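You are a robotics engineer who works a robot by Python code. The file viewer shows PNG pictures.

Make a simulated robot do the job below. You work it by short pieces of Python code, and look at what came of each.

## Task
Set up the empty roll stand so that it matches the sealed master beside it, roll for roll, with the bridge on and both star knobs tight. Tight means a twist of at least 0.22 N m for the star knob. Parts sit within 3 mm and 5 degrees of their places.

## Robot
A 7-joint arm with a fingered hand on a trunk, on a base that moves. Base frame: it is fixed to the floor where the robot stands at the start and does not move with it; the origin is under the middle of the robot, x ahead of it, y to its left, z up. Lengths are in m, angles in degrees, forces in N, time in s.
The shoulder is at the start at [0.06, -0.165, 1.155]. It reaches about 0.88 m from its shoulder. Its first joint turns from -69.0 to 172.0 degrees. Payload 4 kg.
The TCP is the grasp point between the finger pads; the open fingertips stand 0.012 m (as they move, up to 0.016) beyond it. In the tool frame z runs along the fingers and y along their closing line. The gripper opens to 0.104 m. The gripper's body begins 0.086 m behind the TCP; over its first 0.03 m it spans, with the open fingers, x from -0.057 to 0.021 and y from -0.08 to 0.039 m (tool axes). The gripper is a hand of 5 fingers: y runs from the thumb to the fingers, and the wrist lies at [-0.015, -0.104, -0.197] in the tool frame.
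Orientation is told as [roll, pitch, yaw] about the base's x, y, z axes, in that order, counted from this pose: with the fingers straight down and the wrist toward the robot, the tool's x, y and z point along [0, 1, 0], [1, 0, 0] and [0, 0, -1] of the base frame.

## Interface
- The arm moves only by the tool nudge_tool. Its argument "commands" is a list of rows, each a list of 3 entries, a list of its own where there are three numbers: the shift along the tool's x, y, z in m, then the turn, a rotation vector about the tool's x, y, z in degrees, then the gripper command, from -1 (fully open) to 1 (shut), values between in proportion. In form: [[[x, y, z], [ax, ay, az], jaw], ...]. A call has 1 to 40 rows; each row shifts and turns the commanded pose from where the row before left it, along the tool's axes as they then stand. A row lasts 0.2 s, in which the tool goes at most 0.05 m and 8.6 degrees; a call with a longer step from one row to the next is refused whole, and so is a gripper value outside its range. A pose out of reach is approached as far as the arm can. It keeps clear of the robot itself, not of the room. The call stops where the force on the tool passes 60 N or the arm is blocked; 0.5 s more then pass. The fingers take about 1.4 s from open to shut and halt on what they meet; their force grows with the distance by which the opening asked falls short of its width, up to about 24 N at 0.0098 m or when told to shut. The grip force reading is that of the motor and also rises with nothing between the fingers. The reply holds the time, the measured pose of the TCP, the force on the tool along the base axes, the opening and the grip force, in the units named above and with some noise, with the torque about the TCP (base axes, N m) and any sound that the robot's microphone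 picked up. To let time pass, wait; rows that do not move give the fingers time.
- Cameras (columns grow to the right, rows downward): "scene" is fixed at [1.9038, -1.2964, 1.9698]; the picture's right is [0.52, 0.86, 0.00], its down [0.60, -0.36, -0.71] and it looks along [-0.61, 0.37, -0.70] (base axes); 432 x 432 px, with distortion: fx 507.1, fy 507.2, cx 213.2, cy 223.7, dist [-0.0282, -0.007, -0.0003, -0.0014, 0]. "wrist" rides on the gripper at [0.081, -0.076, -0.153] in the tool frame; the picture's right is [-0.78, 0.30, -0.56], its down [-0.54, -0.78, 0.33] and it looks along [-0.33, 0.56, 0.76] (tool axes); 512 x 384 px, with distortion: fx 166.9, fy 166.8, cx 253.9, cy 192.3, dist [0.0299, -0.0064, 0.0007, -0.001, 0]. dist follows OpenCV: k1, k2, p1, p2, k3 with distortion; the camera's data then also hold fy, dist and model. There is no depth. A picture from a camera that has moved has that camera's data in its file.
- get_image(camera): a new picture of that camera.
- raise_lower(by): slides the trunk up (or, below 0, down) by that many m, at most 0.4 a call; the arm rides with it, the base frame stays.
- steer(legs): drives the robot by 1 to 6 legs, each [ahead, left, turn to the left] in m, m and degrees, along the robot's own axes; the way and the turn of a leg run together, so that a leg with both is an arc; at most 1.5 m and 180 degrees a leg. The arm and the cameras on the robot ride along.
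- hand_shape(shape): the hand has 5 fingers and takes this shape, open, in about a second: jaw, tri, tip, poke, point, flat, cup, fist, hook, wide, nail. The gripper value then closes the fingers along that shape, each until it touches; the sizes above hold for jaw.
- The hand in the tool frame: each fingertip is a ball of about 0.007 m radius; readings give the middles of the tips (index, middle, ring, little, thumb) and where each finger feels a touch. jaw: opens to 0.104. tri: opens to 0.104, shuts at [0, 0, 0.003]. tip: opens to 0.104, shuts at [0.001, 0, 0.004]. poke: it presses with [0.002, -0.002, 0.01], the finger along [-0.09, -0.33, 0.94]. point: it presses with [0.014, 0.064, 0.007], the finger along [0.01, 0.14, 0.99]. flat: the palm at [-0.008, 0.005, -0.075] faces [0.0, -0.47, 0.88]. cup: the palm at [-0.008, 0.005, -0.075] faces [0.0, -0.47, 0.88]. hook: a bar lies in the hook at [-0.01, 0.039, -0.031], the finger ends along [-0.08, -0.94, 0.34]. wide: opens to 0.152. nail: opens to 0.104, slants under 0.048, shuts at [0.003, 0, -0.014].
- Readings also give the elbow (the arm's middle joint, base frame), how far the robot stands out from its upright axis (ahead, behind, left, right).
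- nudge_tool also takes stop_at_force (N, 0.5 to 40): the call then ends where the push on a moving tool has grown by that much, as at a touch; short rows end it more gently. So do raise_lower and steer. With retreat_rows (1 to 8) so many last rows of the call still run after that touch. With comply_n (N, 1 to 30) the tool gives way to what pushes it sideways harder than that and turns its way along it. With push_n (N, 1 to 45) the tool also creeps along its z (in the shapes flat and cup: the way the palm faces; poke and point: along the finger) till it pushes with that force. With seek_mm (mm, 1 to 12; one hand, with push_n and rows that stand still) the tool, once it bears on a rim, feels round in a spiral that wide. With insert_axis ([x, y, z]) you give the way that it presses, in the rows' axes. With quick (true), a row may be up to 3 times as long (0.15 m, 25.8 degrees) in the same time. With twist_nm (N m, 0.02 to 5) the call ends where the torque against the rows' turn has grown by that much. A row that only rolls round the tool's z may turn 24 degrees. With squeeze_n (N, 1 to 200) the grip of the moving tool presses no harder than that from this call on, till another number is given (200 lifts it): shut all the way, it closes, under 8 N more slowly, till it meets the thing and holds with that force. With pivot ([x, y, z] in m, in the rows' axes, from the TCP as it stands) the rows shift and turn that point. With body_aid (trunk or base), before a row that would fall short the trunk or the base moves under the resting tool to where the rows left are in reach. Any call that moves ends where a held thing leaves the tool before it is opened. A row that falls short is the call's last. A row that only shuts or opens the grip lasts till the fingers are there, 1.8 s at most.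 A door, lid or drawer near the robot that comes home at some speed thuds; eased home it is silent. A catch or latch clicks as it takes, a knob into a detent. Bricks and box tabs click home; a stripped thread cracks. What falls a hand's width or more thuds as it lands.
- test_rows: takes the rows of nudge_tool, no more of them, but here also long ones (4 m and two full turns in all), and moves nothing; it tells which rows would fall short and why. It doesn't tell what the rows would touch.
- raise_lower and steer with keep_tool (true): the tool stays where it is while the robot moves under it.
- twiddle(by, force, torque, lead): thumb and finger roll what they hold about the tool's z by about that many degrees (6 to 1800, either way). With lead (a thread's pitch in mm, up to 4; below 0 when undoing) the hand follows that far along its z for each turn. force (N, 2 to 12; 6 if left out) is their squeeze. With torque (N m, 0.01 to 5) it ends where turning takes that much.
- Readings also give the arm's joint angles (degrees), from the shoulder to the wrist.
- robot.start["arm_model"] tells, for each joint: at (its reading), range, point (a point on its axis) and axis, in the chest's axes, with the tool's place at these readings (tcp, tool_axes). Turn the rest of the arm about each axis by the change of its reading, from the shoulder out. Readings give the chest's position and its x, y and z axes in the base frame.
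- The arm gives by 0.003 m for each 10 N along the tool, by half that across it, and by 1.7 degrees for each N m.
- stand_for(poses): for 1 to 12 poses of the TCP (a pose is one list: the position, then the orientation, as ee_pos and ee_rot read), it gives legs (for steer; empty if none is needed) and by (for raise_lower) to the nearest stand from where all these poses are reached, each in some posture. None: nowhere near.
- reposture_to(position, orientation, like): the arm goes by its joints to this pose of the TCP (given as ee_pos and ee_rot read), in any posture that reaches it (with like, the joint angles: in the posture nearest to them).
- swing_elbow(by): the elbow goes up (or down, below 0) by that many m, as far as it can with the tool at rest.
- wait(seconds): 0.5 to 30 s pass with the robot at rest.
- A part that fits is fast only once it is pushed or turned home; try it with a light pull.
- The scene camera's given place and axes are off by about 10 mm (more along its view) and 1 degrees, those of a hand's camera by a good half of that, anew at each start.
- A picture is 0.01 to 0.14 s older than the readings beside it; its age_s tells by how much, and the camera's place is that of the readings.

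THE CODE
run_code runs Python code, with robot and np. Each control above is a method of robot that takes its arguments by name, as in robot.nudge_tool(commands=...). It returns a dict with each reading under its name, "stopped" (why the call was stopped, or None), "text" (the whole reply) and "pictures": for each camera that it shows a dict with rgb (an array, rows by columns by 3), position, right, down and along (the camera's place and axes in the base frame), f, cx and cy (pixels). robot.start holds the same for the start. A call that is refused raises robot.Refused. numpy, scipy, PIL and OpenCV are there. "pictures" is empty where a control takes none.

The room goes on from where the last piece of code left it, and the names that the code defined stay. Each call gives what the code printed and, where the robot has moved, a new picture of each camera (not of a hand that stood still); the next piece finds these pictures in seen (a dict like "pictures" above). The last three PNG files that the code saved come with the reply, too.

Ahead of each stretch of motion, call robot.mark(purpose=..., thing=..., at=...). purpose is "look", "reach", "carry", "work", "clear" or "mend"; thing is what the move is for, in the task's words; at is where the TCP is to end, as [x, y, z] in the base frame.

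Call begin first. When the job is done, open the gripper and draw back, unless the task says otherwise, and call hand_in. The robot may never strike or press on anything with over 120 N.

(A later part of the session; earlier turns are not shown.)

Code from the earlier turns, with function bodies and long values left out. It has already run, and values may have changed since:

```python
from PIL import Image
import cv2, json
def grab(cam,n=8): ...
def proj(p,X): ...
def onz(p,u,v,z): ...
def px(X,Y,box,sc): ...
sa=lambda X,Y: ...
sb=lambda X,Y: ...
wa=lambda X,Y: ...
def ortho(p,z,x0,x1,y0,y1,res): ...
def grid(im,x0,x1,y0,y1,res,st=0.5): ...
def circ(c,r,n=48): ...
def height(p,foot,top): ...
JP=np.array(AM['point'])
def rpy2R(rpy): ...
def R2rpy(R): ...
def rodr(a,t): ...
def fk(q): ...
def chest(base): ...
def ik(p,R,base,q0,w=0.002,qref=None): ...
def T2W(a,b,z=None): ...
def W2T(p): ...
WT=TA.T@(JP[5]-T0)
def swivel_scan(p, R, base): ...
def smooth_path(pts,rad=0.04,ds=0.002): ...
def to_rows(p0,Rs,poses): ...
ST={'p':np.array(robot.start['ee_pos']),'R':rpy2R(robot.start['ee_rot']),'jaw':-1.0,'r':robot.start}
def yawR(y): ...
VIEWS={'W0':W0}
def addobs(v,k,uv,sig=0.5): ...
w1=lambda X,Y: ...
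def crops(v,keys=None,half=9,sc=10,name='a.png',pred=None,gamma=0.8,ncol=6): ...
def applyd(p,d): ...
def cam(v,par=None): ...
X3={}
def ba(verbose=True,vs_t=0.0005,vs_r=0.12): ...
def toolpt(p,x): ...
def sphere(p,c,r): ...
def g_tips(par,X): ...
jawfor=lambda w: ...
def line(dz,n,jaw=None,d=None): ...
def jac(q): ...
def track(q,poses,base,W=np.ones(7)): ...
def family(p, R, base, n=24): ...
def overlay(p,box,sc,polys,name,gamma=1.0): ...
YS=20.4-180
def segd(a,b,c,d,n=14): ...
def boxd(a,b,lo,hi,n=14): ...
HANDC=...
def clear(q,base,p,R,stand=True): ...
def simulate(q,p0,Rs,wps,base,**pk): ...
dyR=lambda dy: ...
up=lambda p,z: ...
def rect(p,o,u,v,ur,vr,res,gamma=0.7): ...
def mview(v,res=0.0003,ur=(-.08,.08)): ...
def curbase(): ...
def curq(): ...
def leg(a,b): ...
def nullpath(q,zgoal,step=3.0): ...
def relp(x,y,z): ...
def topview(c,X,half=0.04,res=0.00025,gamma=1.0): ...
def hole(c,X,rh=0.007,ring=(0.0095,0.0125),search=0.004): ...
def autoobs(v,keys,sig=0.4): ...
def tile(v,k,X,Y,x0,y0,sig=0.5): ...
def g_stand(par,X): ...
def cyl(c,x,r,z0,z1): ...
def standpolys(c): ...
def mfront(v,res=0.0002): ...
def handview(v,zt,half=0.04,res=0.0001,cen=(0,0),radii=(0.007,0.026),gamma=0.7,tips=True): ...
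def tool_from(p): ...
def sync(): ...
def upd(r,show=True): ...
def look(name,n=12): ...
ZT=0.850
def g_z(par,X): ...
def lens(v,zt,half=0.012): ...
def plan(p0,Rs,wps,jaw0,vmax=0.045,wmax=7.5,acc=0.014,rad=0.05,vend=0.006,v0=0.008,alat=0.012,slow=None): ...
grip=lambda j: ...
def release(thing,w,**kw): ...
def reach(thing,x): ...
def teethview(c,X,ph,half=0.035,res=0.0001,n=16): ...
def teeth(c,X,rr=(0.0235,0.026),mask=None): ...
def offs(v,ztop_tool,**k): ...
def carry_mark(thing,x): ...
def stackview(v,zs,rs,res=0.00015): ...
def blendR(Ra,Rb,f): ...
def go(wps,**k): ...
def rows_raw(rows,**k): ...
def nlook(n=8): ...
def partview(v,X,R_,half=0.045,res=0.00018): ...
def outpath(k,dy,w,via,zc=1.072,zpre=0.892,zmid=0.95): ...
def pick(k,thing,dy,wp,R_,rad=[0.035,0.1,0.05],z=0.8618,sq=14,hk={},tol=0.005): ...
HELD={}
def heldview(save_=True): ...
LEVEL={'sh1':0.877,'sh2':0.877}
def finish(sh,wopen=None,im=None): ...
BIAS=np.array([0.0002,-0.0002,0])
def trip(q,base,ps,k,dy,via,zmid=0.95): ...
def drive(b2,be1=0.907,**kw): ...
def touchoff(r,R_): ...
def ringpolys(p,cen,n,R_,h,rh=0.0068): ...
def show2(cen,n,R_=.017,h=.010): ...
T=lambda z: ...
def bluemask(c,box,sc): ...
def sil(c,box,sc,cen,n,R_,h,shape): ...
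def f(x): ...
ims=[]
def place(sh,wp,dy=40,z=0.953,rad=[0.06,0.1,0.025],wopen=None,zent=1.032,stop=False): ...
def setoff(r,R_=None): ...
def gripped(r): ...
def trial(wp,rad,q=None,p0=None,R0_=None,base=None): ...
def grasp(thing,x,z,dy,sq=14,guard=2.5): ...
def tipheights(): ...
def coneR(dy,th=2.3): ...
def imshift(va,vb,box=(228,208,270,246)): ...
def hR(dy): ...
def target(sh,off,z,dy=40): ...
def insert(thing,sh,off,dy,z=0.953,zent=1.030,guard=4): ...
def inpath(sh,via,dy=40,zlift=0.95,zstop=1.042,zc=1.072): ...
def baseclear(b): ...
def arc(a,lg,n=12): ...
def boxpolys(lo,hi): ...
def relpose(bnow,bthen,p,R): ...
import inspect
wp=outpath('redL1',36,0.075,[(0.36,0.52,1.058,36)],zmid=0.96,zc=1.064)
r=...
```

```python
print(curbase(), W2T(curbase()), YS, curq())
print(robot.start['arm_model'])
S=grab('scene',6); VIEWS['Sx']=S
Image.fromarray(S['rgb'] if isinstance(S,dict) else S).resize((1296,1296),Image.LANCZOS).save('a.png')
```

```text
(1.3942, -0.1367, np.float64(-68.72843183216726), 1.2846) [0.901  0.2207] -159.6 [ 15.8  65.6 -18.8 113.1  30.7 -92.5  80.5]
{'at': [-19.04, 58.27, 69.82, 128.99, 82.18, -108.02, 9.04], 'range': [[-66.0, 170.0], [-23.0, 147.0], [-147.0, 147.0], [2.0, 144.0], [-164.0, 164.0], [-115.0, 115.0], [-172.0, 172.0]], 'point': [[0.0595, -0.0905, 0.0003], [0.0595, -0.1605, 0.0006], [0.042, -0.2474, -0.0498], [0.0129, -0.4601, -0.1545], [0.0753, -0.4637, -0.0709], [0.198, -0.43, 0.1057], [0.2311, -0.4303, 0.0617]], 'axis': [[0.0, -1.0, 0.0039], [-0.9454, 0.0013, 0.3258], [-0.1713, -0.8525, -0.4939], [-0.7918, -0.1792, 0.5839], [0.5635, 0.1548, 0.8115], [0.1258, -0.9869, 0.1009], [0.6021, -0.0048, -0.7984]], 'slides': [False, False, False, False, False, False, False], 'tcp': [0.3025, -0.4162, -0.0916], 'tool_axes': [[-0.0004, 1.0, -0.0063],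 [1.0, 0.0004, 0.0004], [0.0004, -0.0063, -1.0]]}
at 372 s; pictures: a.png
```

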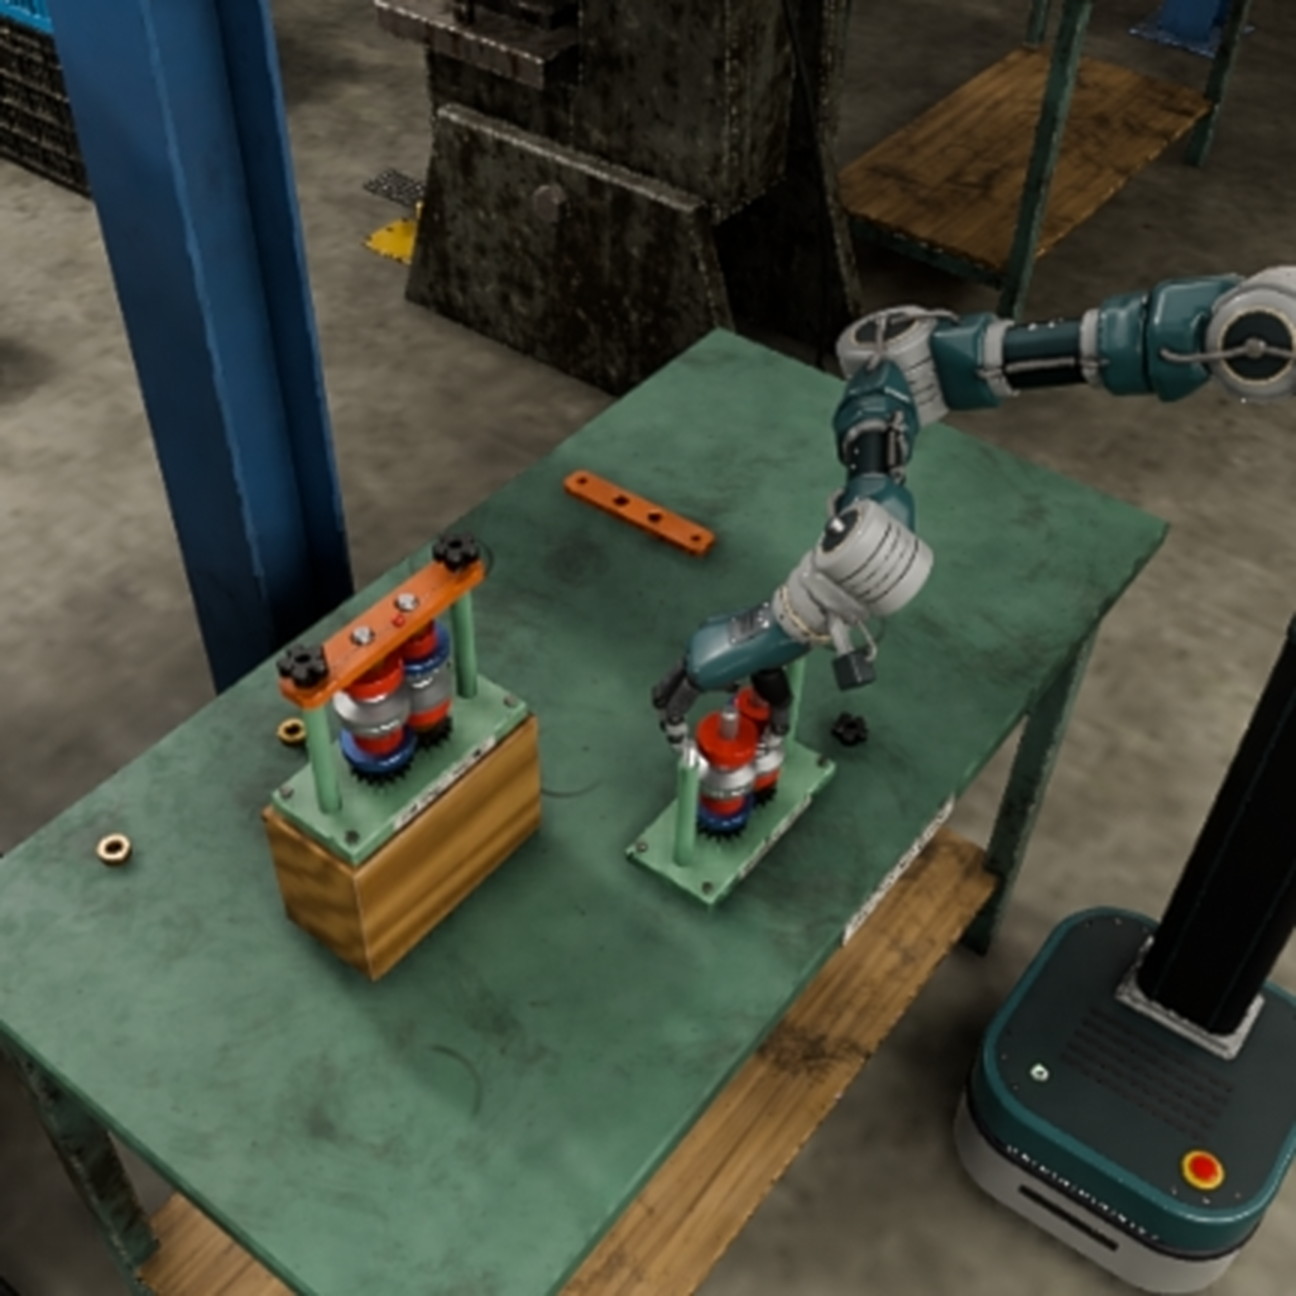

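```python
b0=curbase(); q0=curq()
def basat(b2,cz=None,be1=0.905,hd=0): return (*T2W(be1,b2)[:2],YS+90+hd,cz or b0[3])
print(np.linalg.norm(JP[3]-JP[1]),np.linalg.norm(JP[5]-JP[3]),WT)
x=X3['brass2']; print(W2T(x))
for cz in (1.285,1.22,1.15):
  for b2 in (0.45,0.5,0.55,0.6):
    for dy in (40,55,70,85):
        b=basat(b2,cz)
        # arm goes first (base at b0) to the pose that the drive then brings over the part
        pp,RR=relpose((*b0[:3],cz),b,up(x,0.96),dyR(dy))
        poses=plan(up(ST['p'],1.06),ST['R'],[(up(T2W(0.3,0.6),1.06),dyR((36+dy)/2),None),(pp,RR,None)],0,rad=0.08)
        q=track(q0,[(up(ST['p'],1.06),ST['R'])]+poses,(*b0[:3],cz))[-1]
        ps=[(up(x,z),dyR(dy)) for z in (0.96,0.93,0.89,0.862)]
        qs=track(q,ps,b); c,Rb=chest(b); err=np.linalg.norm(Rb@fk(qs[-1])[0]+c-ps[-1][0])
        if err<1e-3 and qs[-1][3]>15:
            cl=min(clear(a,b,*p_) for a,p_ in zip(qs,ps))
            print(cz,b2,dy,np.round(qs[-1]).astype(int),cl)
```

```text
0.3405697138619346 0.3207367456341727 [-0.015  -0.1044 -0.1973]
[0.105  0.8666]
1.285 0.5 40 [ 21  61   8  24  59 -41 -12] (np.float64(0.017), 'fa-block')
1.285 0.55 40 [ -1  60  25  37  59 -43  -9] (np.float64(0.017), 'fa-block')
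1.285 0.55 55 [ 10  62  24  24  72 -47 -42] (np.float64(0.02), 'h10-block')
1.285 0.6 40 [-13  57  40  45  58 -46 -11] (np.float64(0.013), 'fa-block')
1.285 0.6 55 [ -6  59  40  33  71 -50 -41] (np.float64(0.02), 'h10-block')
1.22 0.45 40 [ 35  63   0  24  50 -47  -6] (np.float64(0.016), 'fa-block')
1.22 0.5 40 [ 10  64  19  40  53 -51  -2] (np.float64(0.016), 'fa-block')
1.22 0.5 55 [ 19  65  18  29  64 -53 -31] (np.float64(0.02), 'h10-block')
1.22 0.55 40 [ -5  60  39  49  50 -55  -5] (np.float64(0.006), 'ua-post1')
1.22 0.55 55 [  0  62  39  40  62 -57 -31] (np.float64(0.02), 'h10-block')
1.22 0.55 70 [ 17  67  28  20  71 -61 -59] (np.float64(0.028), 'h10-block')
1.22 0.6 40 [-13  55  53  54  47 -59 -10] (np.float64(-0.006), 'ua-sh1')
1.22 0.6 55 [-10  58  54  46  59 -61 -34] (np.float64(0.005), 'ua-sh1')
1.22 0.6 70 [ -2  64  49  31  69 -66 -58] (np.float64(0.028), 'h10-block')
1.15 0.45 40 [ 31  67   4  36  49 -57   0] (np.float64(-0.007), 'ua-post1')
1.15 0.45 55 [ 42  67   2  24  57 -58 -27] (np.float64(0.004), 'ua-post1')
1.15 0.5 40 [  8  66  29  48  47 -61   0] (np.float64(-0.027), 'ua-post1')
1.15 0.5 55 [ 14  68  27  39  59 -62 -24] (np.float64(-0.016), 'ua-post1')
1.15 0.5 70 [ 36  71  10  20  68 -65 -52] (np.float64(0.017), 'ua-post1')
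1.15 0.55 40 [ -1  60  48  55  41 -67  -6] (np.float64(-0.037), 'ua-post1')
1.15 0.55 55 [  2  63  49  47  52 -68 -27] (np.float64(-0.025), 'ua-post1')
1.15 0.55 70 [  9  68  41  34  64 -70 -49] (np.float64(-0.003), 'ua-sh1')
1.15 0.6 40 [ -6  56  61  60  38 -72 -12] (np.float64(-0.058), 'ua-sh1')
1.15 0.6 55 [ -4  59  63  53  47 -74 -32] (np.float64(-0.051), 'ua-sh1')
1.15 0.6 70 [ -1  64  60  40  57 -77 -52] (np.float64(-0.023), 'ua-sh1')
at 372 s; pictures: none, as the robot has not moved
```

```python
def clearall(q,base,p,R):
    c,Rb=chest(base); pts=fk(q)[2]@Rb.T+c
    caps=[('ua',pts[1],pts[3],.055),('fa',pts[3],pts[5],.05)]+[('h%d'%i,p+R@np.array(a),p+R@np.array(b),r) for i,(a,b,r) in enumerate(HANDC)]
    out=[]
    for n,a,b,r in caps:
        out+= [(boxd(a,b,(.26,.795,.8),(.368,1.027,1.03))-r,n+'-block'),(boxd(a,b,(.283,.81,1.0),(.345,1.012,1.186))-r,n+'-master')]
        out+= [(segd(a,b,np.r_[X3[k][:2],ZT],X3[k]-[0,0,.007])-r-.007,n+'-'+k) for k in('post1','post2','sh1','sh2')]
    return [(round(float(d),3),n) for d,n in sorted(out)[:4]]
def ride(q,ba,bb,n=12):
    res=[]
    for s in np.linspace(0,1,n):
        b=tuple(np.array(ba)*(1-s)+np.array(bb)*s); c,Rb=chest(b); p,R,_=fk(q); res.append(clear(q,b,Rb@p+c,Rb@R))
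    return min(res),Rb@p+c,Rb@R
for b2,dy,cz in ((0.58,58,1.285),(0.6,60,1.285),(0.62,62,1.285),(0.6,70,1.24),(0.62,70,1.26)):
    b=basat(b2,cz,0.902); pre=up(T2W(0.135,0.79),0.99)
    pp,RR=relpose(b0,b,pre,dyR(dy))
    wp=[(up(ST['p'],1.062),ST['R'],None),(up(T2W(0.36,0.62),1.062),dyR((36+dy)/2),None),(pp,RR,None)]
    q,s=trial(wp,[0.03,0.1]); print(b2,dy,cz,W2T(pp),s)
    cl,p1,R1=ride(q,b0,b); print('   ride',cl,W2T(p1),p1[2])
    wp2=[(up(x,0.94),dyR(dy),None),(up(x,0.862),None,None)]
    q2,s=trial(wp2,0.04,q=q,p0=p1,R0_=R1,base=b); print('   ',s,clearall(q2,b,up(x,0.862),dyR(dy)))
print([k for k in VIEWS][-30:])
```

```text
0.58 58 1.285 [0.1373 0.4423] n16 q[-34  54  71  66  67 -69 -28] margin 16 j6 maxj2 77 clear (0.044, 'h4-sh1')
   ride (np.float64(0.032), 'h10-master') [0.135 0.79 ] 0.9904000263628518
    n7 q[  0  60  36  29  71 -51 -45] margin 27 j4 maxj2 62 clear (0.021, 'h10-block') [(0.021, 'h10-block'), (0.032, 'fa-block'), (0.037, 'fa-master'), (0.044, 'h10-master')]
0.6 60 1.285 [0.137  0.4223] n16 q[-36  53  74  66  69 -71 -32] margin 16 j6 maxj2 78 clear (0.047, 'h4-sh1')
   ride (np.float64(0.035), 'h10-master') [0.135 0.79 ] 0.9904000283301975
    n7 q[ -3  60  41  30  72 -53 -50] margin 27 j4 maxj2 61 clear (0.022, 'h10-block') [(0.022, 'h10-block'), (0.031, 'fa-block'), (0.035, 'fa-master'), (0.045, 'h10-master')]
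0.62 62 1.285 [0.1367 0.4023] n17 q[-37  52  77  65  70 -73 -37] margin 16 j6 maxj2 76 clear (0.041, 'h4-sh1')
   ride (np.float64(0.039), 'h10-master') [0.135 0.79 ] 0.9904000176522824
    n7 q[ -7  60  46  30  73 -55 -54] margin 27 j4 maxj2 60 clear (0.023, 'h10-block') [(0.023, 'h10-block'), (0.03, 'fa-block'), (0.033, 'fa-master'), (0.046, 'h10-master')]
0.6 70 1.24 [0.137  0.4223] n16 q[-35  56  74  59  75 -75 -46] margin 16 j6 maxj2 79 clear (0.048, 'h4-sh1')
   ride (np.float64(0.033), 'ua-post1') [0.135 0.79 ] 0.9454009475017315
    n7 q[ -5  65  41  29  79 -61 -59] margin 26 j4 maxj2 66 clear (0.028, 'h10-block') [(0.028, 'h10-block'), (0.037, 'fa-block'), (0.044, 'fa-master'), (0.051, 'h10-master')]
0.62 70 1.26 [0.1367 0.4023] n17 q[-36  54  77  59  75 -76 -47] margin 16 j6 maxj2 77 clear (0.041, 'h4-sh1')
   ride (np.float64(0.046), 'ua-post1') [0.135 0.79 ] 0.9654002172961053
    n7 q[ -5  64  44  26  78 -61 -64] margin 23 j4 maxj2 63 clear (0.028, 'h10-block') [(0.028, 'h10-block'), (0.034, 'fa-block'), (0.036, 'fa-master'), (0.051, 'h10-master')]
['W77', 'W78', 'W79', 'W80', 'W81', 'W82', 'W83', 'W84', 'W85', 'W86', 'W87', 'W88', 'W89', 'W90', 'W91', 'W92', 'W93', 'W94', 'W95', 'W96', 'W97', 'W98', 'W99', 'W100', 'W101', 'W102', 'W103', 'W104', 'W105', 'W106']
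at 372 s; pictures: none, as the robot has not moved
```

```python
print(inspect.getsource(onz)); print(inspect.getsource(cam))
c=cam('Sx')
for px in [(55/3,0),(215/3,690/3),(265/3,0),(350/3,590/3),(150/3,0),(270/3,640/3)]:
    print(px,[np.round(W2T(onz(c,px,z)),2) for z in (1.4,1.1,0.85,0.5,0.0)])
ims=[cam(v)['rgb'] for v in ('W87','W103','W99','W106')]
Image.fromarray(np.vstack([np.hstack(ims[:2]),np.hstack(ims[2:])])).resize((1536,1152),Image.LANCZOS).save('a.png')
```

```text
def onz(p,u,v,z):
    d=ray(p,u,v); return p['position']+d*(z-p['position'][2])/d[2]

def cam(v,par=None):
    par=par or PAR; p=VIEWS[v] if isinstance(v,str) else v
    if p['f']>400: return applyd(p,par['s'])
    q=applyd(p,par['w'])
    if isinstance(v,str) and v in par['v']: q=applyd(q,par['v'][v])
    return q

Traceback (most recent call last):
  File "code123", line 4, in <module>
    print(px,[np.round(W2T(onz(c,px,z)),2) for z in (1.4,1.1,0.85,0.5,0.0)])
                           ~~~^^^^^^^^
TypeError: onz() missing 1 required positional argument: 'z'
at 372 s; pictures: none, as the robot has not moved
```

```python
c=cam('Sx')
for px in [(55/3,0),(215/3,690/3),(265/3,0),(350/3,590/3),(150/3,0),(270/3,640/3)]:
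    print(np.round(px),[np.round(W2T(onz(c,*px,z)),2) for z in (1.4,1.1,0.85,0.5,0.0)])
ims=[cam(v)['rgb'] for v in ('W87','W103','W99','W106')]
Image.fromarray(np.vstack([np.hstack(ims[:2]),np.hstack(ims[2:])])).resize((1536,1152),Image.LANCZOS).save('a.png')
```

```text
[18.  0.] [array([-0.31,  0.67]), array([-1.  ,  0.24]), array([-1.57, -0.11]), array([-2.36, -0.61]), array([-3.5 , -1.32])]
[ 72. 230.] [array([0.48, 1.17]), array([0.22, 1.01]), array([-0.  ,  0.87]), array([-0.31,  0.68]), array([-0.74,  0.41])]
[88.  0.] [array([-0.17,  0.55]), array([-0.77,  0.05]), array([-1.27, -0.36]), array([-1.98, -0.93]), array([-2.99, -1.75])]
[117. 197.] [array([0.48, 1.07]), array([0.21, 0.86]), array([-0.  ,  0.68]), array([-0.31,  0.43]), array([-0.75,  0.08])]
[50.  0.] [array([-0.25,  0.61]), array([-0.89,  0.16]), array([-1.43, -0.22]), array([-2.19, -0.76]), array([-3.27, -1.52])]
[ 90. 213.] [array([0.47, 1.13]), array([0.21, 0.94]), array([-0.01,  0.79]), array([-0.32,  0.57]), array([-0.76,  0.27])]
at 372 s; pictures: a.png
```

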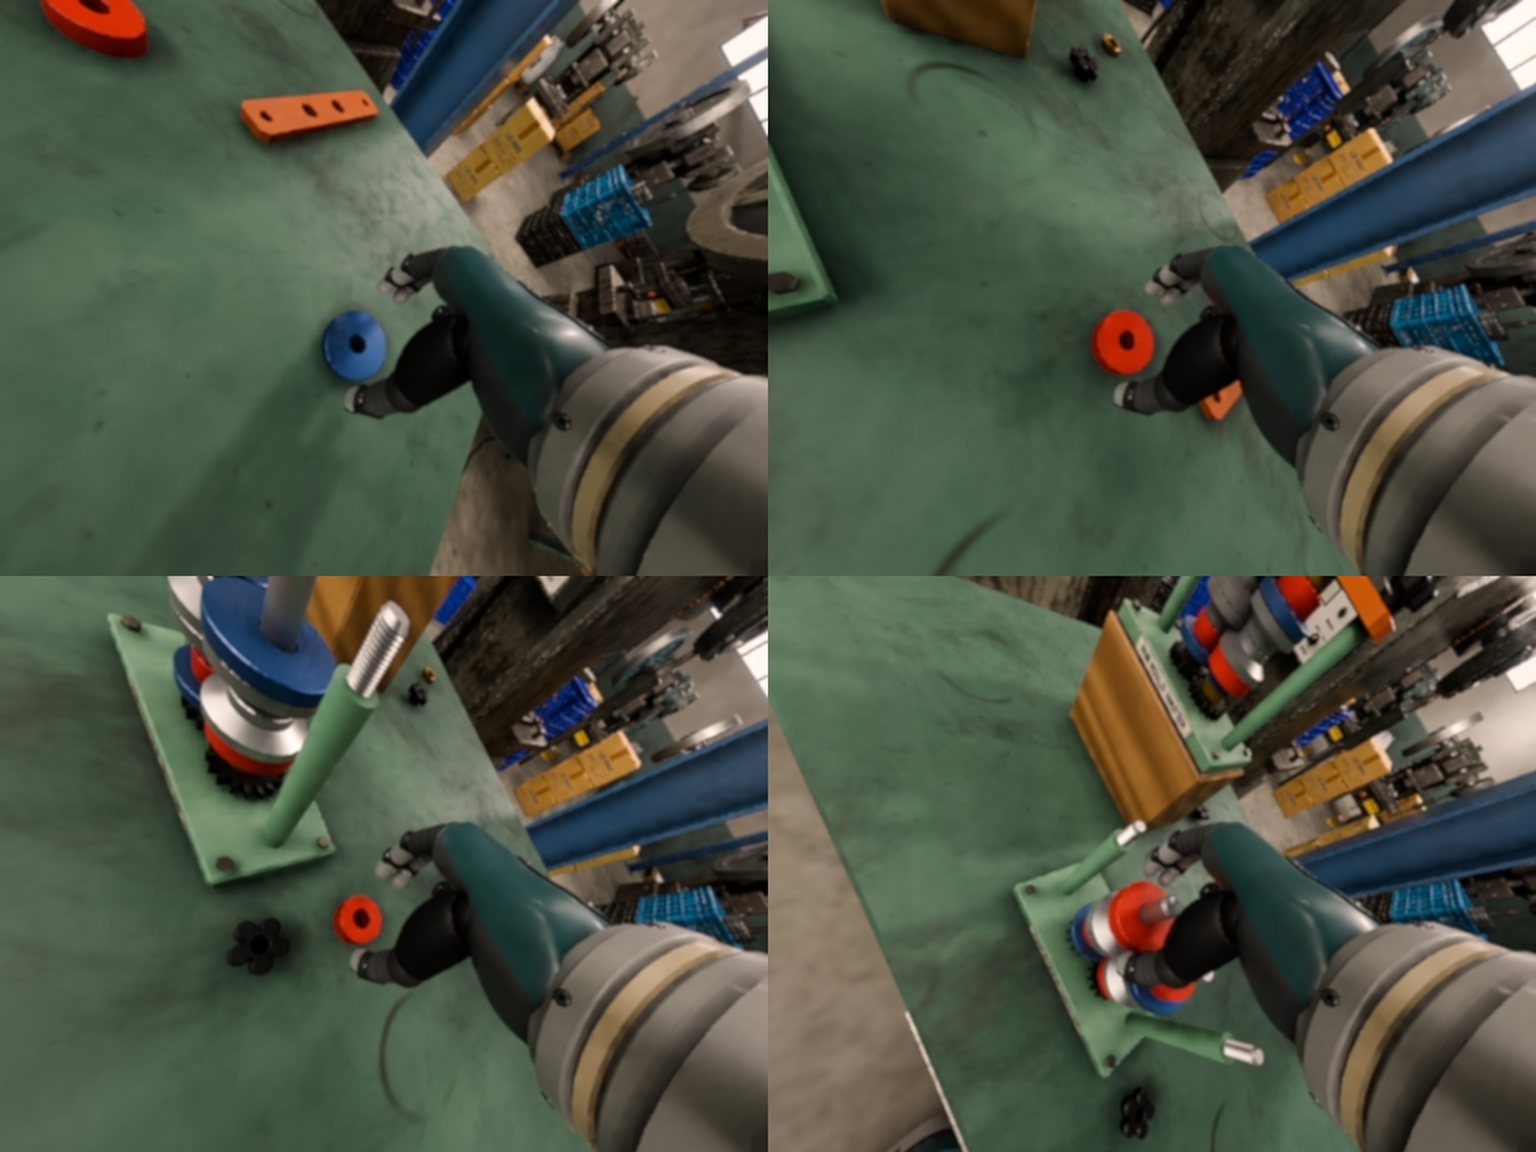

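```python
dy=62; b=basat(0.60,None,0.903); pre=up(T2W(0.13,0.79),0.98)
pp,RR=relpose(b0,b,pre,dyR(dy))
wp=[(up(ST['p'],1.062),ST['R'],None),(up(T2W(0.36,0.62),1.062),dyR(49),None),(pp,RR,jawfor(0.048))]
go(wp,rad=[0.03,0.1],test=True)
reach('brass spacer',up(X3['brass2'],0.862))
r=go(wp,rad=[0.03,0.1],vend=0.012)
if not r['stopped'] and np.linalg.norm(ST['p']-pp)<0.01:
    r=drive(0.60,0.903)
    v=nlook(); g=hole(cam(v),X3['brass2']); print(v,np.round((g-X3['brass2'])*1e3,1)); Image.fromarray(partview(v,g,(.0075,.014))).save('a.png')
    print(clearall(curq(),curbase(),ST['p'],ST['R']))
```

```text
16 every row is in reach | q [-35.  54.  72.  62.  71. -70. -37.] margin 16 j6 clear (np.float64(0.021), 'h4-sh2') row 0 [ 1.186  -0.7306  1.0003] end (np.float64(0.319), 'h10-post1')
t 377.1  p [ 0.7409 -0.5931  0.9827] [ -0.1  -0.2 -96.9] F [-0.9, 0.9, 0.1] M [0.03, 0.02, 0.01] w 0.0481 g 0.0 
   q [-34.9, 53.5, 73.5, 63.8, 69.5, -70.7, -35.6] {}
t 379.8  p [ 0.869  -0.9348  0.9818] [ -0.1  -0.3 -97.9] F [0.5, -0.1, 0.2] M [0.01, 0.0, 0.0] w 0.0481 g 0.0 
   q [-34.8, 53.5, 73.5, 63.7, 69.5, -70.7, -35.7] {}
   base [0.9026 0.5957] -0.0 hand [0.1306 0.7857]
W107 [-1.  -0.8  0. ]
[(0.044, 'h10-master'), (0.066, 'ua-post1'), (0.071, 'fa-post1'), (0.088, 'h10-block')]
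at 380 s; pictures: scene, wrist, a.png
```

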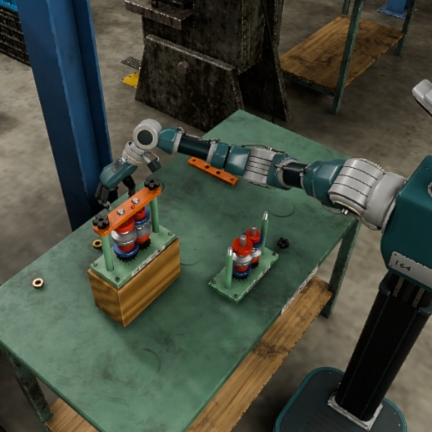

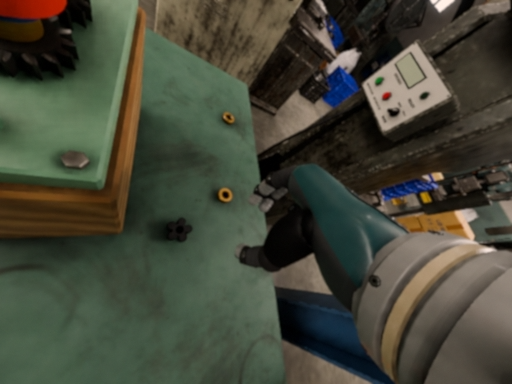

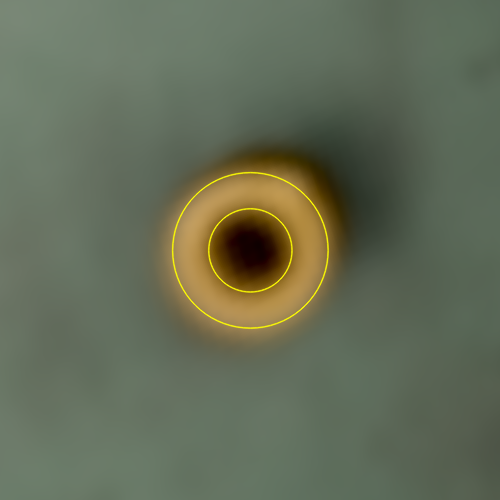

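```python
c=cam(v); im=cv2.resize(c['rgb'],None,fx=3,fy=3,interpolation=cv2.INTER_CUBIC).copy()
def seg(im,c,a,b,col,s=3):
    P=np.array([proj(c,a*(1-t)+b*t) for t in np.linspace(0,1,30)]).reshape(-1,2)
    cv2.polylines(im,[np.round((P+0.5)*s-0.5).astype(np.int32)],False,col,1)
for z in (0.85,1.03):
    pts=[up(T2W(a,b_),z) for a,b_ in ((.368,.795),(.26,.795),(.26,1.027))]
    for i in range(2): seg(im,c,pts[i],pts[i+1],(255,255,0))
seg(im,c,up(T2W(.26,.795),.85),up(T2W(.26,.795),1.03),(255,255,0))
Image.fromarray(im).save('a.png')
X3['brass2']=g.copy(); x=X3['brass2']
wp=[(up(x,0.93),dyR(62),None),(up(x,0.89),None,None)]
go(wp+[(up(x,0.862),None,None)],rad=0.04,test=True)
q2,s=trial(wp+[(up(x,0.862),None,None)],0.04); print(s,clearall(q2,curbase(),up(x,0.862),dyR(62)))
```

```text
7 every row is in reach | q [  2.  61.  39.  24.  73. -54. -55.] margin 22 j4 clear (np.float64(0.024), 'h10-block') row 5 [ 0.8723 -1.0204  0.8747] end (np.float64(0.024), 'h10-block')
n7 q[  2  61  39  24  73 -54 -55] margin 22 j4 maxj2 62 clear (0.024, 'h10-block') [(0.024, 'h10-block'), (0.032, 'fa-block'), (0.033, 'fa-master'), (0.047, 'h10-master')]
at 380 s; pictures: scene, wrist, a.png
```

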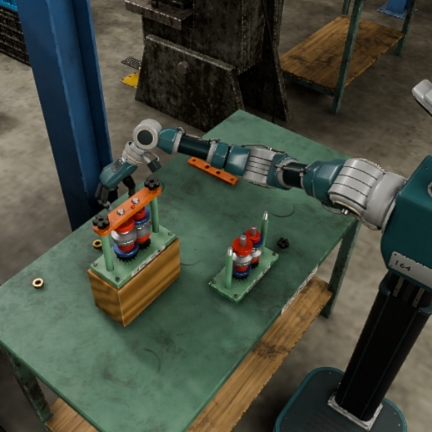

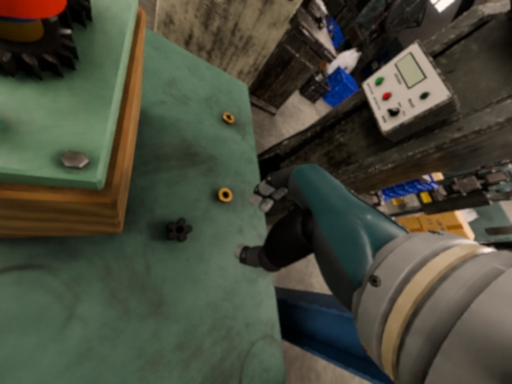

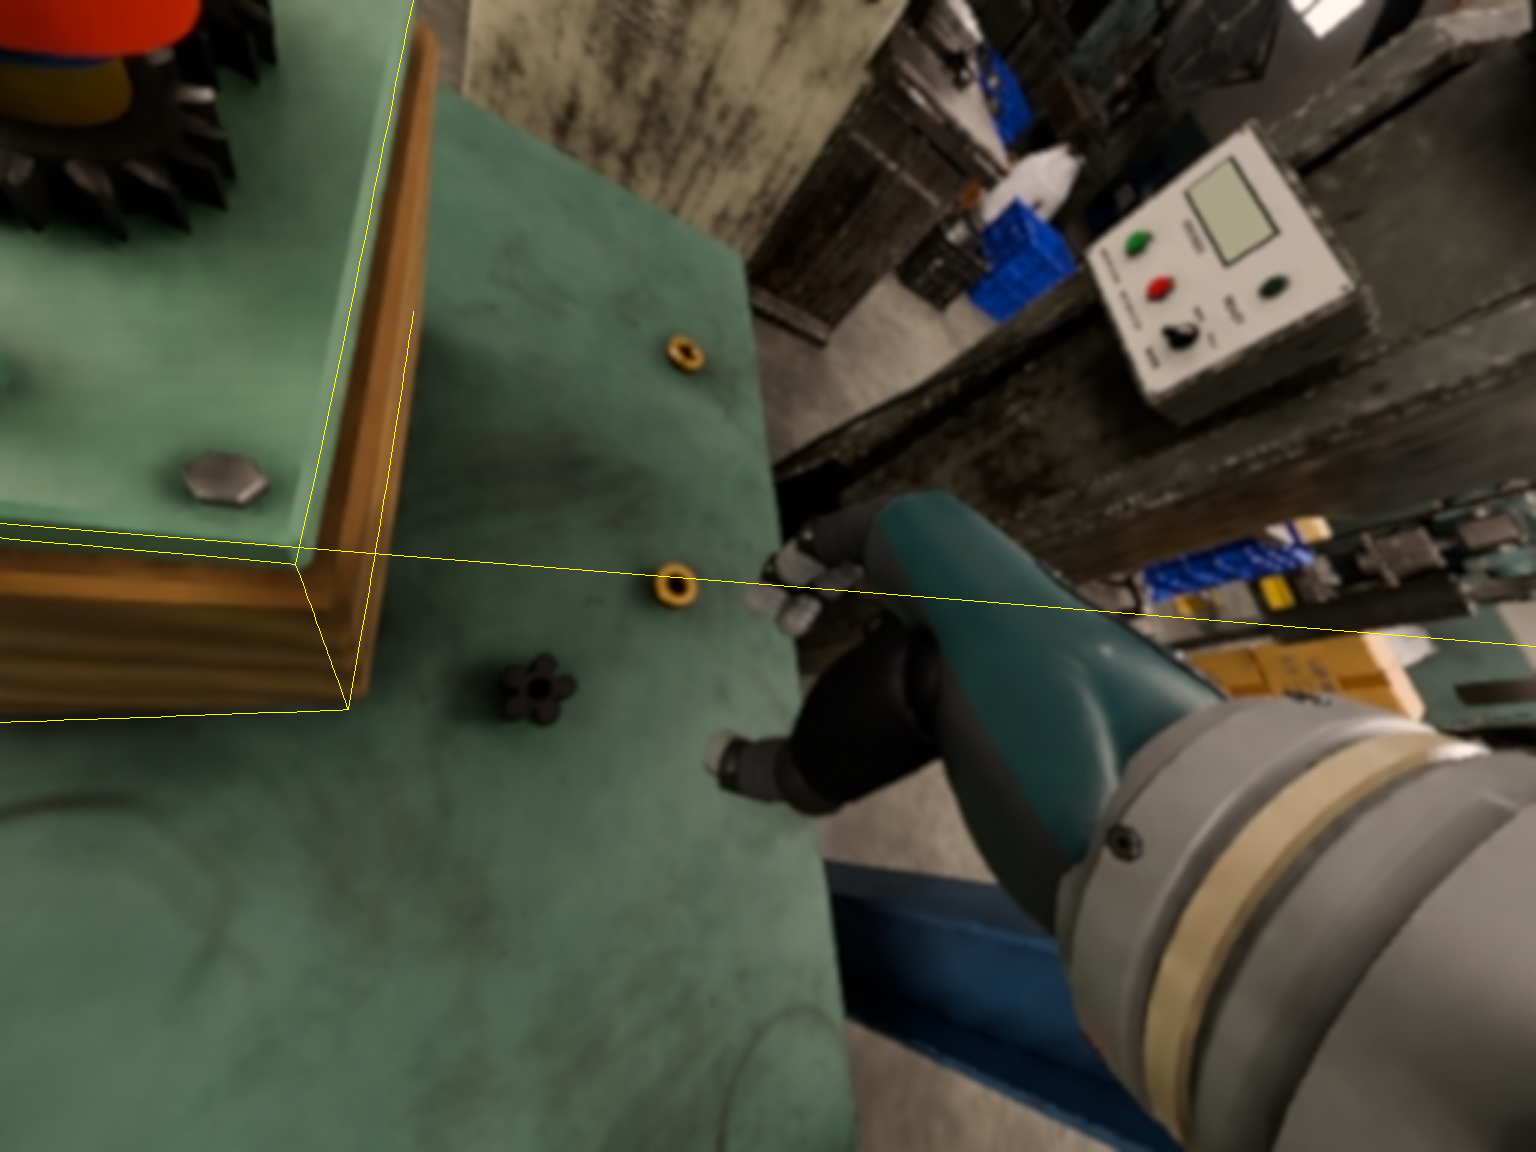

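```python
reach('brass spacer',up(x,0.862))
r=go(wp,rad=0.04,kw=dict(stop_at_force=8),vmax=0.02)
if not r['stopped']:
    r=pick('brass2','brass spacer',62,None,(.0075,.014),z=0.8618,sq=14)
    if r and r['grasp_force']<10: r=rows_raw(grip(1.0)*2,squeeze_n=14)
    if gripped(r): print(setoff(r), HELD, r['fingertips'])
```

```text
t 386.5  p [ 0.872  -1.0209  0.8886] [ -0.1  -0.1 -97.3] F [0.1, 0.2, -0.6] M [0.0, 0.0, -0.03] w 0.0481 g 0.1 
   q [-7.4, 61.2, 44.6, 35.4, 71.7, -56.8, -47.6] {}
W108 found [1.2 1.4 0. ]
t 387.9  p [ 0.8744 -1.0207  0.862 ] [  0.1   0.1 -97.8] F [0.2, 0.7, -0.9] M [0.01, -0.03, 0.03] w 0.0481 g 0.1 
   q [-3.3, 60.2, 42.3, 30.5, 71.6, -54.6, -51.1] {}
t 389.3  p [ 0.874  -1.0209  0.8618] [  0.1   0.  -97.9] F [0.4, -1.3, 1.1] M [-0.02, 0.0, -0.02] w 0.0171 g 13.1 
   q [-2.9, 60.3, 42.1, 30.1, 71.6, -54.4, -51.4] {'mean force': [-0.06, -0.31, 0.53], 'touch': [[0.0065, 0.0111, 0.0064], [-0.0048, 0.012, 0.0047], None, None, [-0.0002, -0.0154, 0.004]]}
W109 off [ 0.9 -2.3] zt 0.0016
   touchoff [ 0.3 -1.3] image [ 0.9 -2.3]
True {'k': 'brass2', 'thing': 'brass spacer', 'zt': np.float64(0.0015863866865551968), 'off': array([ 0.0006, -0.0018]), 'R': (0.0075, 0.014), 'hk': {}, 'dy': 62, 'zb': np.float64(0.011776718731670188), 'th': 0} [[0.0087, 0.0156, 0.0048], [-0.0082, 0.017, 0.0045], [-0.0257, -0.0069, -0.0551], [-0.0363, -0.0085, -0.0626], [0.0, -0.0212, 0.0037]]
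at 389 s; pictures: scene, wrist, a.png
```

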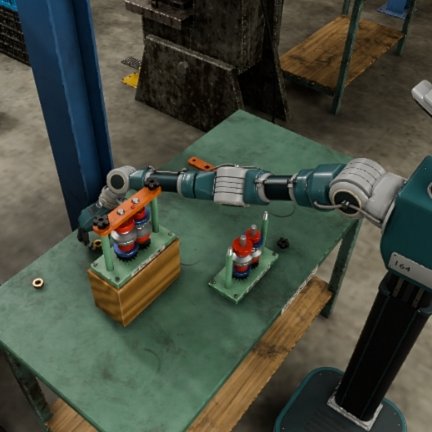

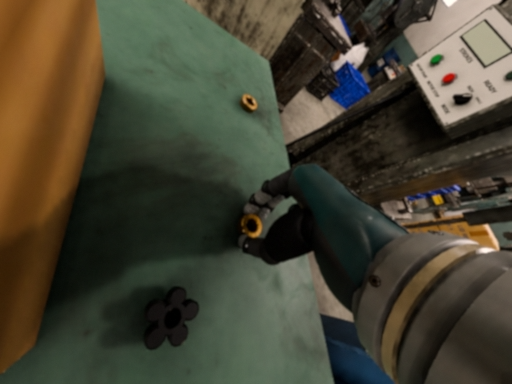

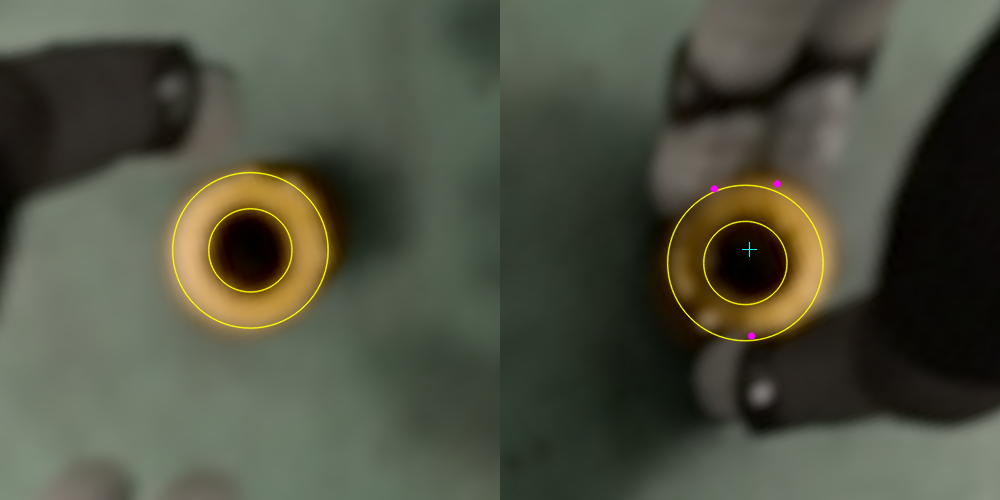

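```python
b=curbase(); q=curq()
wp=[(up(ST['p'],0.93),ST['R'],None),(up(T2W(0.13,0.79),0.99),dyR(60),None)]
q1,s=trial(wp,0.04); print(s)
for b2 in (0.22,0.25,0.28):
    bb=basat(b2,None,0.903); cl,p1,R1=ride(q1,b,bb); print(b2,cl,W2T(p1))
    t=target('sh1',HELD['off'],1.042,40)
    wp2=[(up(T2W(0.36,0.58),1.062),dyR(48),None),(up(t,1.064),dyR(40),None),(t,None,None),(up(t,1.0),None,None)]
    q2,s=trial(wp2,[0.1,0.025,0.003],q=q1,p0=p1,R0_=R1,base=bb); print('   ',s)
```

```text
n7 q[-34  54  73  64  68 -71 -33] margin 28 j4 maxj2 61 clear (0.023, 'h10-block')
0.22 (np.float64(0.039), 'h10-master') [0.1312 0.4124]
    n16 q[ -3  74  -4 122  36 -87  82] margin 19 j4 maxj2 78 clear (0.031, 'h4-post1')
0.25 (np.float64(0.039), 'h10-master') [0.1312 0.4424]
    n16 q[-17  68  12 127  33 -90  77] margin 14 j4 maxj2 70 clear (0.032, 'h4-post1')
0.28 (np.float64(0.039), 'h10-master') [0.1312 0.4724]
    n15 q[-25  60  22 132  30 -93  71] margin 10 j4 maxj2 63 clear (0.03, 'h4-post1')
at 389 s; pictures: none, as the robot has not moved
```

```python
carry_mark('brass spacer',target('sh1',HELD['off'],1.001,40))
r=go(wp,rad=0.04,v0=0.004,vmax=0.035,slow=lambda a:0.012 if a[2]<0.878 else 1,vend=0.012)
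if not r['stopped'] and gripped(r):
    r=drive(0.26,0.903)
    if not r['stopped'] and gripped(r):
        t=target('sh1',HELD['off'],1.042,40)+BIAS
        wp2=[(up(T2W(0.36,0.58),1.062),dyR(48),None),(up(t,1.064),dyR(40),None),(t,None,None)]
        print(trial(wp2,[0.1,0.025])[1])
        r=place('sh1',wp2,rad=[0.1,0.025],z=1.001,stop=True)
        vv=nlook(); Image.fromarray(stackview(vv,(LEVEL['sh2'],LEVEL['sh1']),(.027,.0205))[:672]).save('b.png')
```

```text
t 392.1  p [ 0.8712 -0.9387  0.9911] [ -0.    0.1 -99.4] F [0.0, -0.4, -0.4] M [0.01, 0.0, 0.0] w 0.0185 g 13.6 
   q [-36.1, 54.1, 74.1, 65.1, 69.0, -71.1, -32.3] {'touch': [[0.0078, 0.0117, 0.0038], [-0.0072, 0.0129, 0.0044], None, None, [0.0001, -0.0135, 0.0031]]}
t 394.7  p [ 0.7565 -0.6281  0.9929] [ -0.    0.1 -99.3] F [-0.3, 0.1, -1.2] M [0.0, 0.0, 0.02] w 0.0179 g 14.0 
   q [-36.1, 54.1, 74.1, 65.2, 69.0, -71.1, -32.3] {'touch': [[0.0059, 0.0109, 0.0039], [-0.0052, 0.0116, 0.0036], None, None, [0.0006, -0.0146, 0.0024]]}
   base [0.9036 0.2637] 0.1 hand [0.1321 0.459 ]
n13 q[-21  68  23 131  38 -96  75] margin 12 j4 maxj2 68 clear (0.03, 'h4-post1')
t 397.9  p [ 1.1681 -0.6835  1.0401] [   0.1    0.3 -119.5] F [0.1, -0.2, -1.0] M [0.01, -0.02, 0.01] w 0.0169 g 13.9 
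   q [-21.7, 68.4, 24.0, 131.5, 38.6, -95.8, 74.7] {'touch': [[0.0056, 0.0109, 0.0047], [-0.0059, 0.0126, 0.0043], None, None, [-0.0014, -0.0145, 0.0038]]}
tips moved [0. 0. 0.] touchoff [-0.0008 -0.0008]
CHECK
at 398 s; pictures: scene, wrist, a.png, b.png
```

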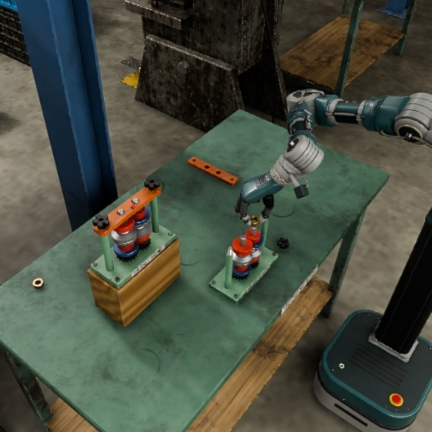

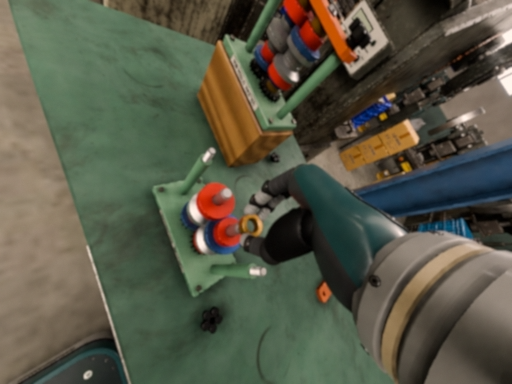

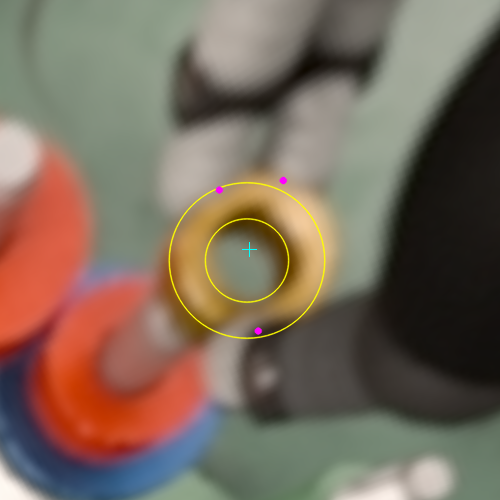

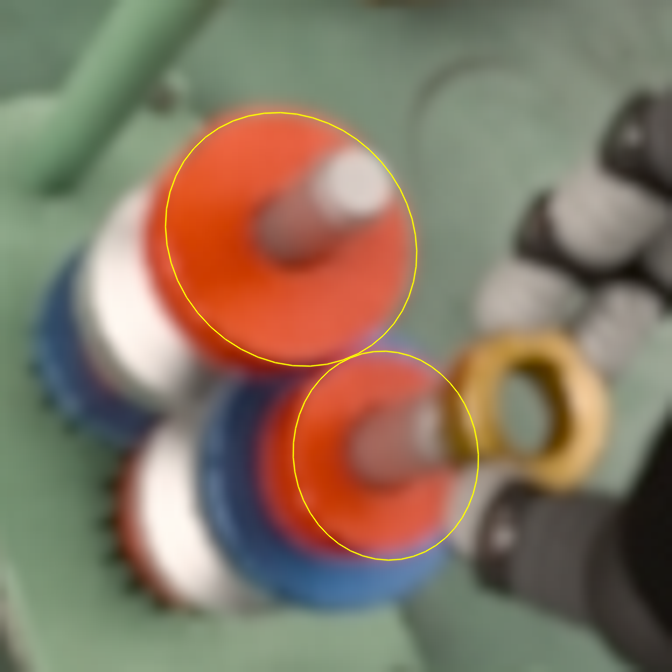

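```python
HELD['off']=np.array([-0.0004,-0.001]); r=place('sh1',None,z=1.001,wopen=0.040,zent=1.034)
```

```text
tips moved [0. 0. 0.] touchoff [-0.0008 -0.0008]
t 400.0  p [ 1.1686 -0.6842  1.002 ] [  -0.    -0.2 -119.5] F [0.7, -0.4, -0.5] M [-0.03, 0.01, 0.03] w 0.0163 g 14.1 
   q [-22.6, 66.2, 18.1, 130.0, 32.4, -91.3, 76.4] {'touch': [[0.0072, 0.011, 0.0031], [-0.006, 0.0119, 0.0036], None, None, [0.0, -0.0143, 0.0029]]}
   miss [-0.6 -0.2  1. ]
t 402.0  p [ 1.1687 -0.684   1.0024] [  -0.    -0.2 -119.5] F [-0.1, 0.1, 0.5] M [-0.01, -0.02, -0.01] w 0.0414 g 0.1 
   q [-22.7, 66.2, 18.2, 130.1, 32.5, -91.4, 76.3] {'mean force': [-0.06, 0.01, -0.1]}
{'sh1': np.float64(0.997690332045115), 'sh2': np.float64(0.9875), 'sh1r': 0.014, 'sh2r': 0.0275}
at 402 s; pictures: scene, wrist, a.png, b.png
```

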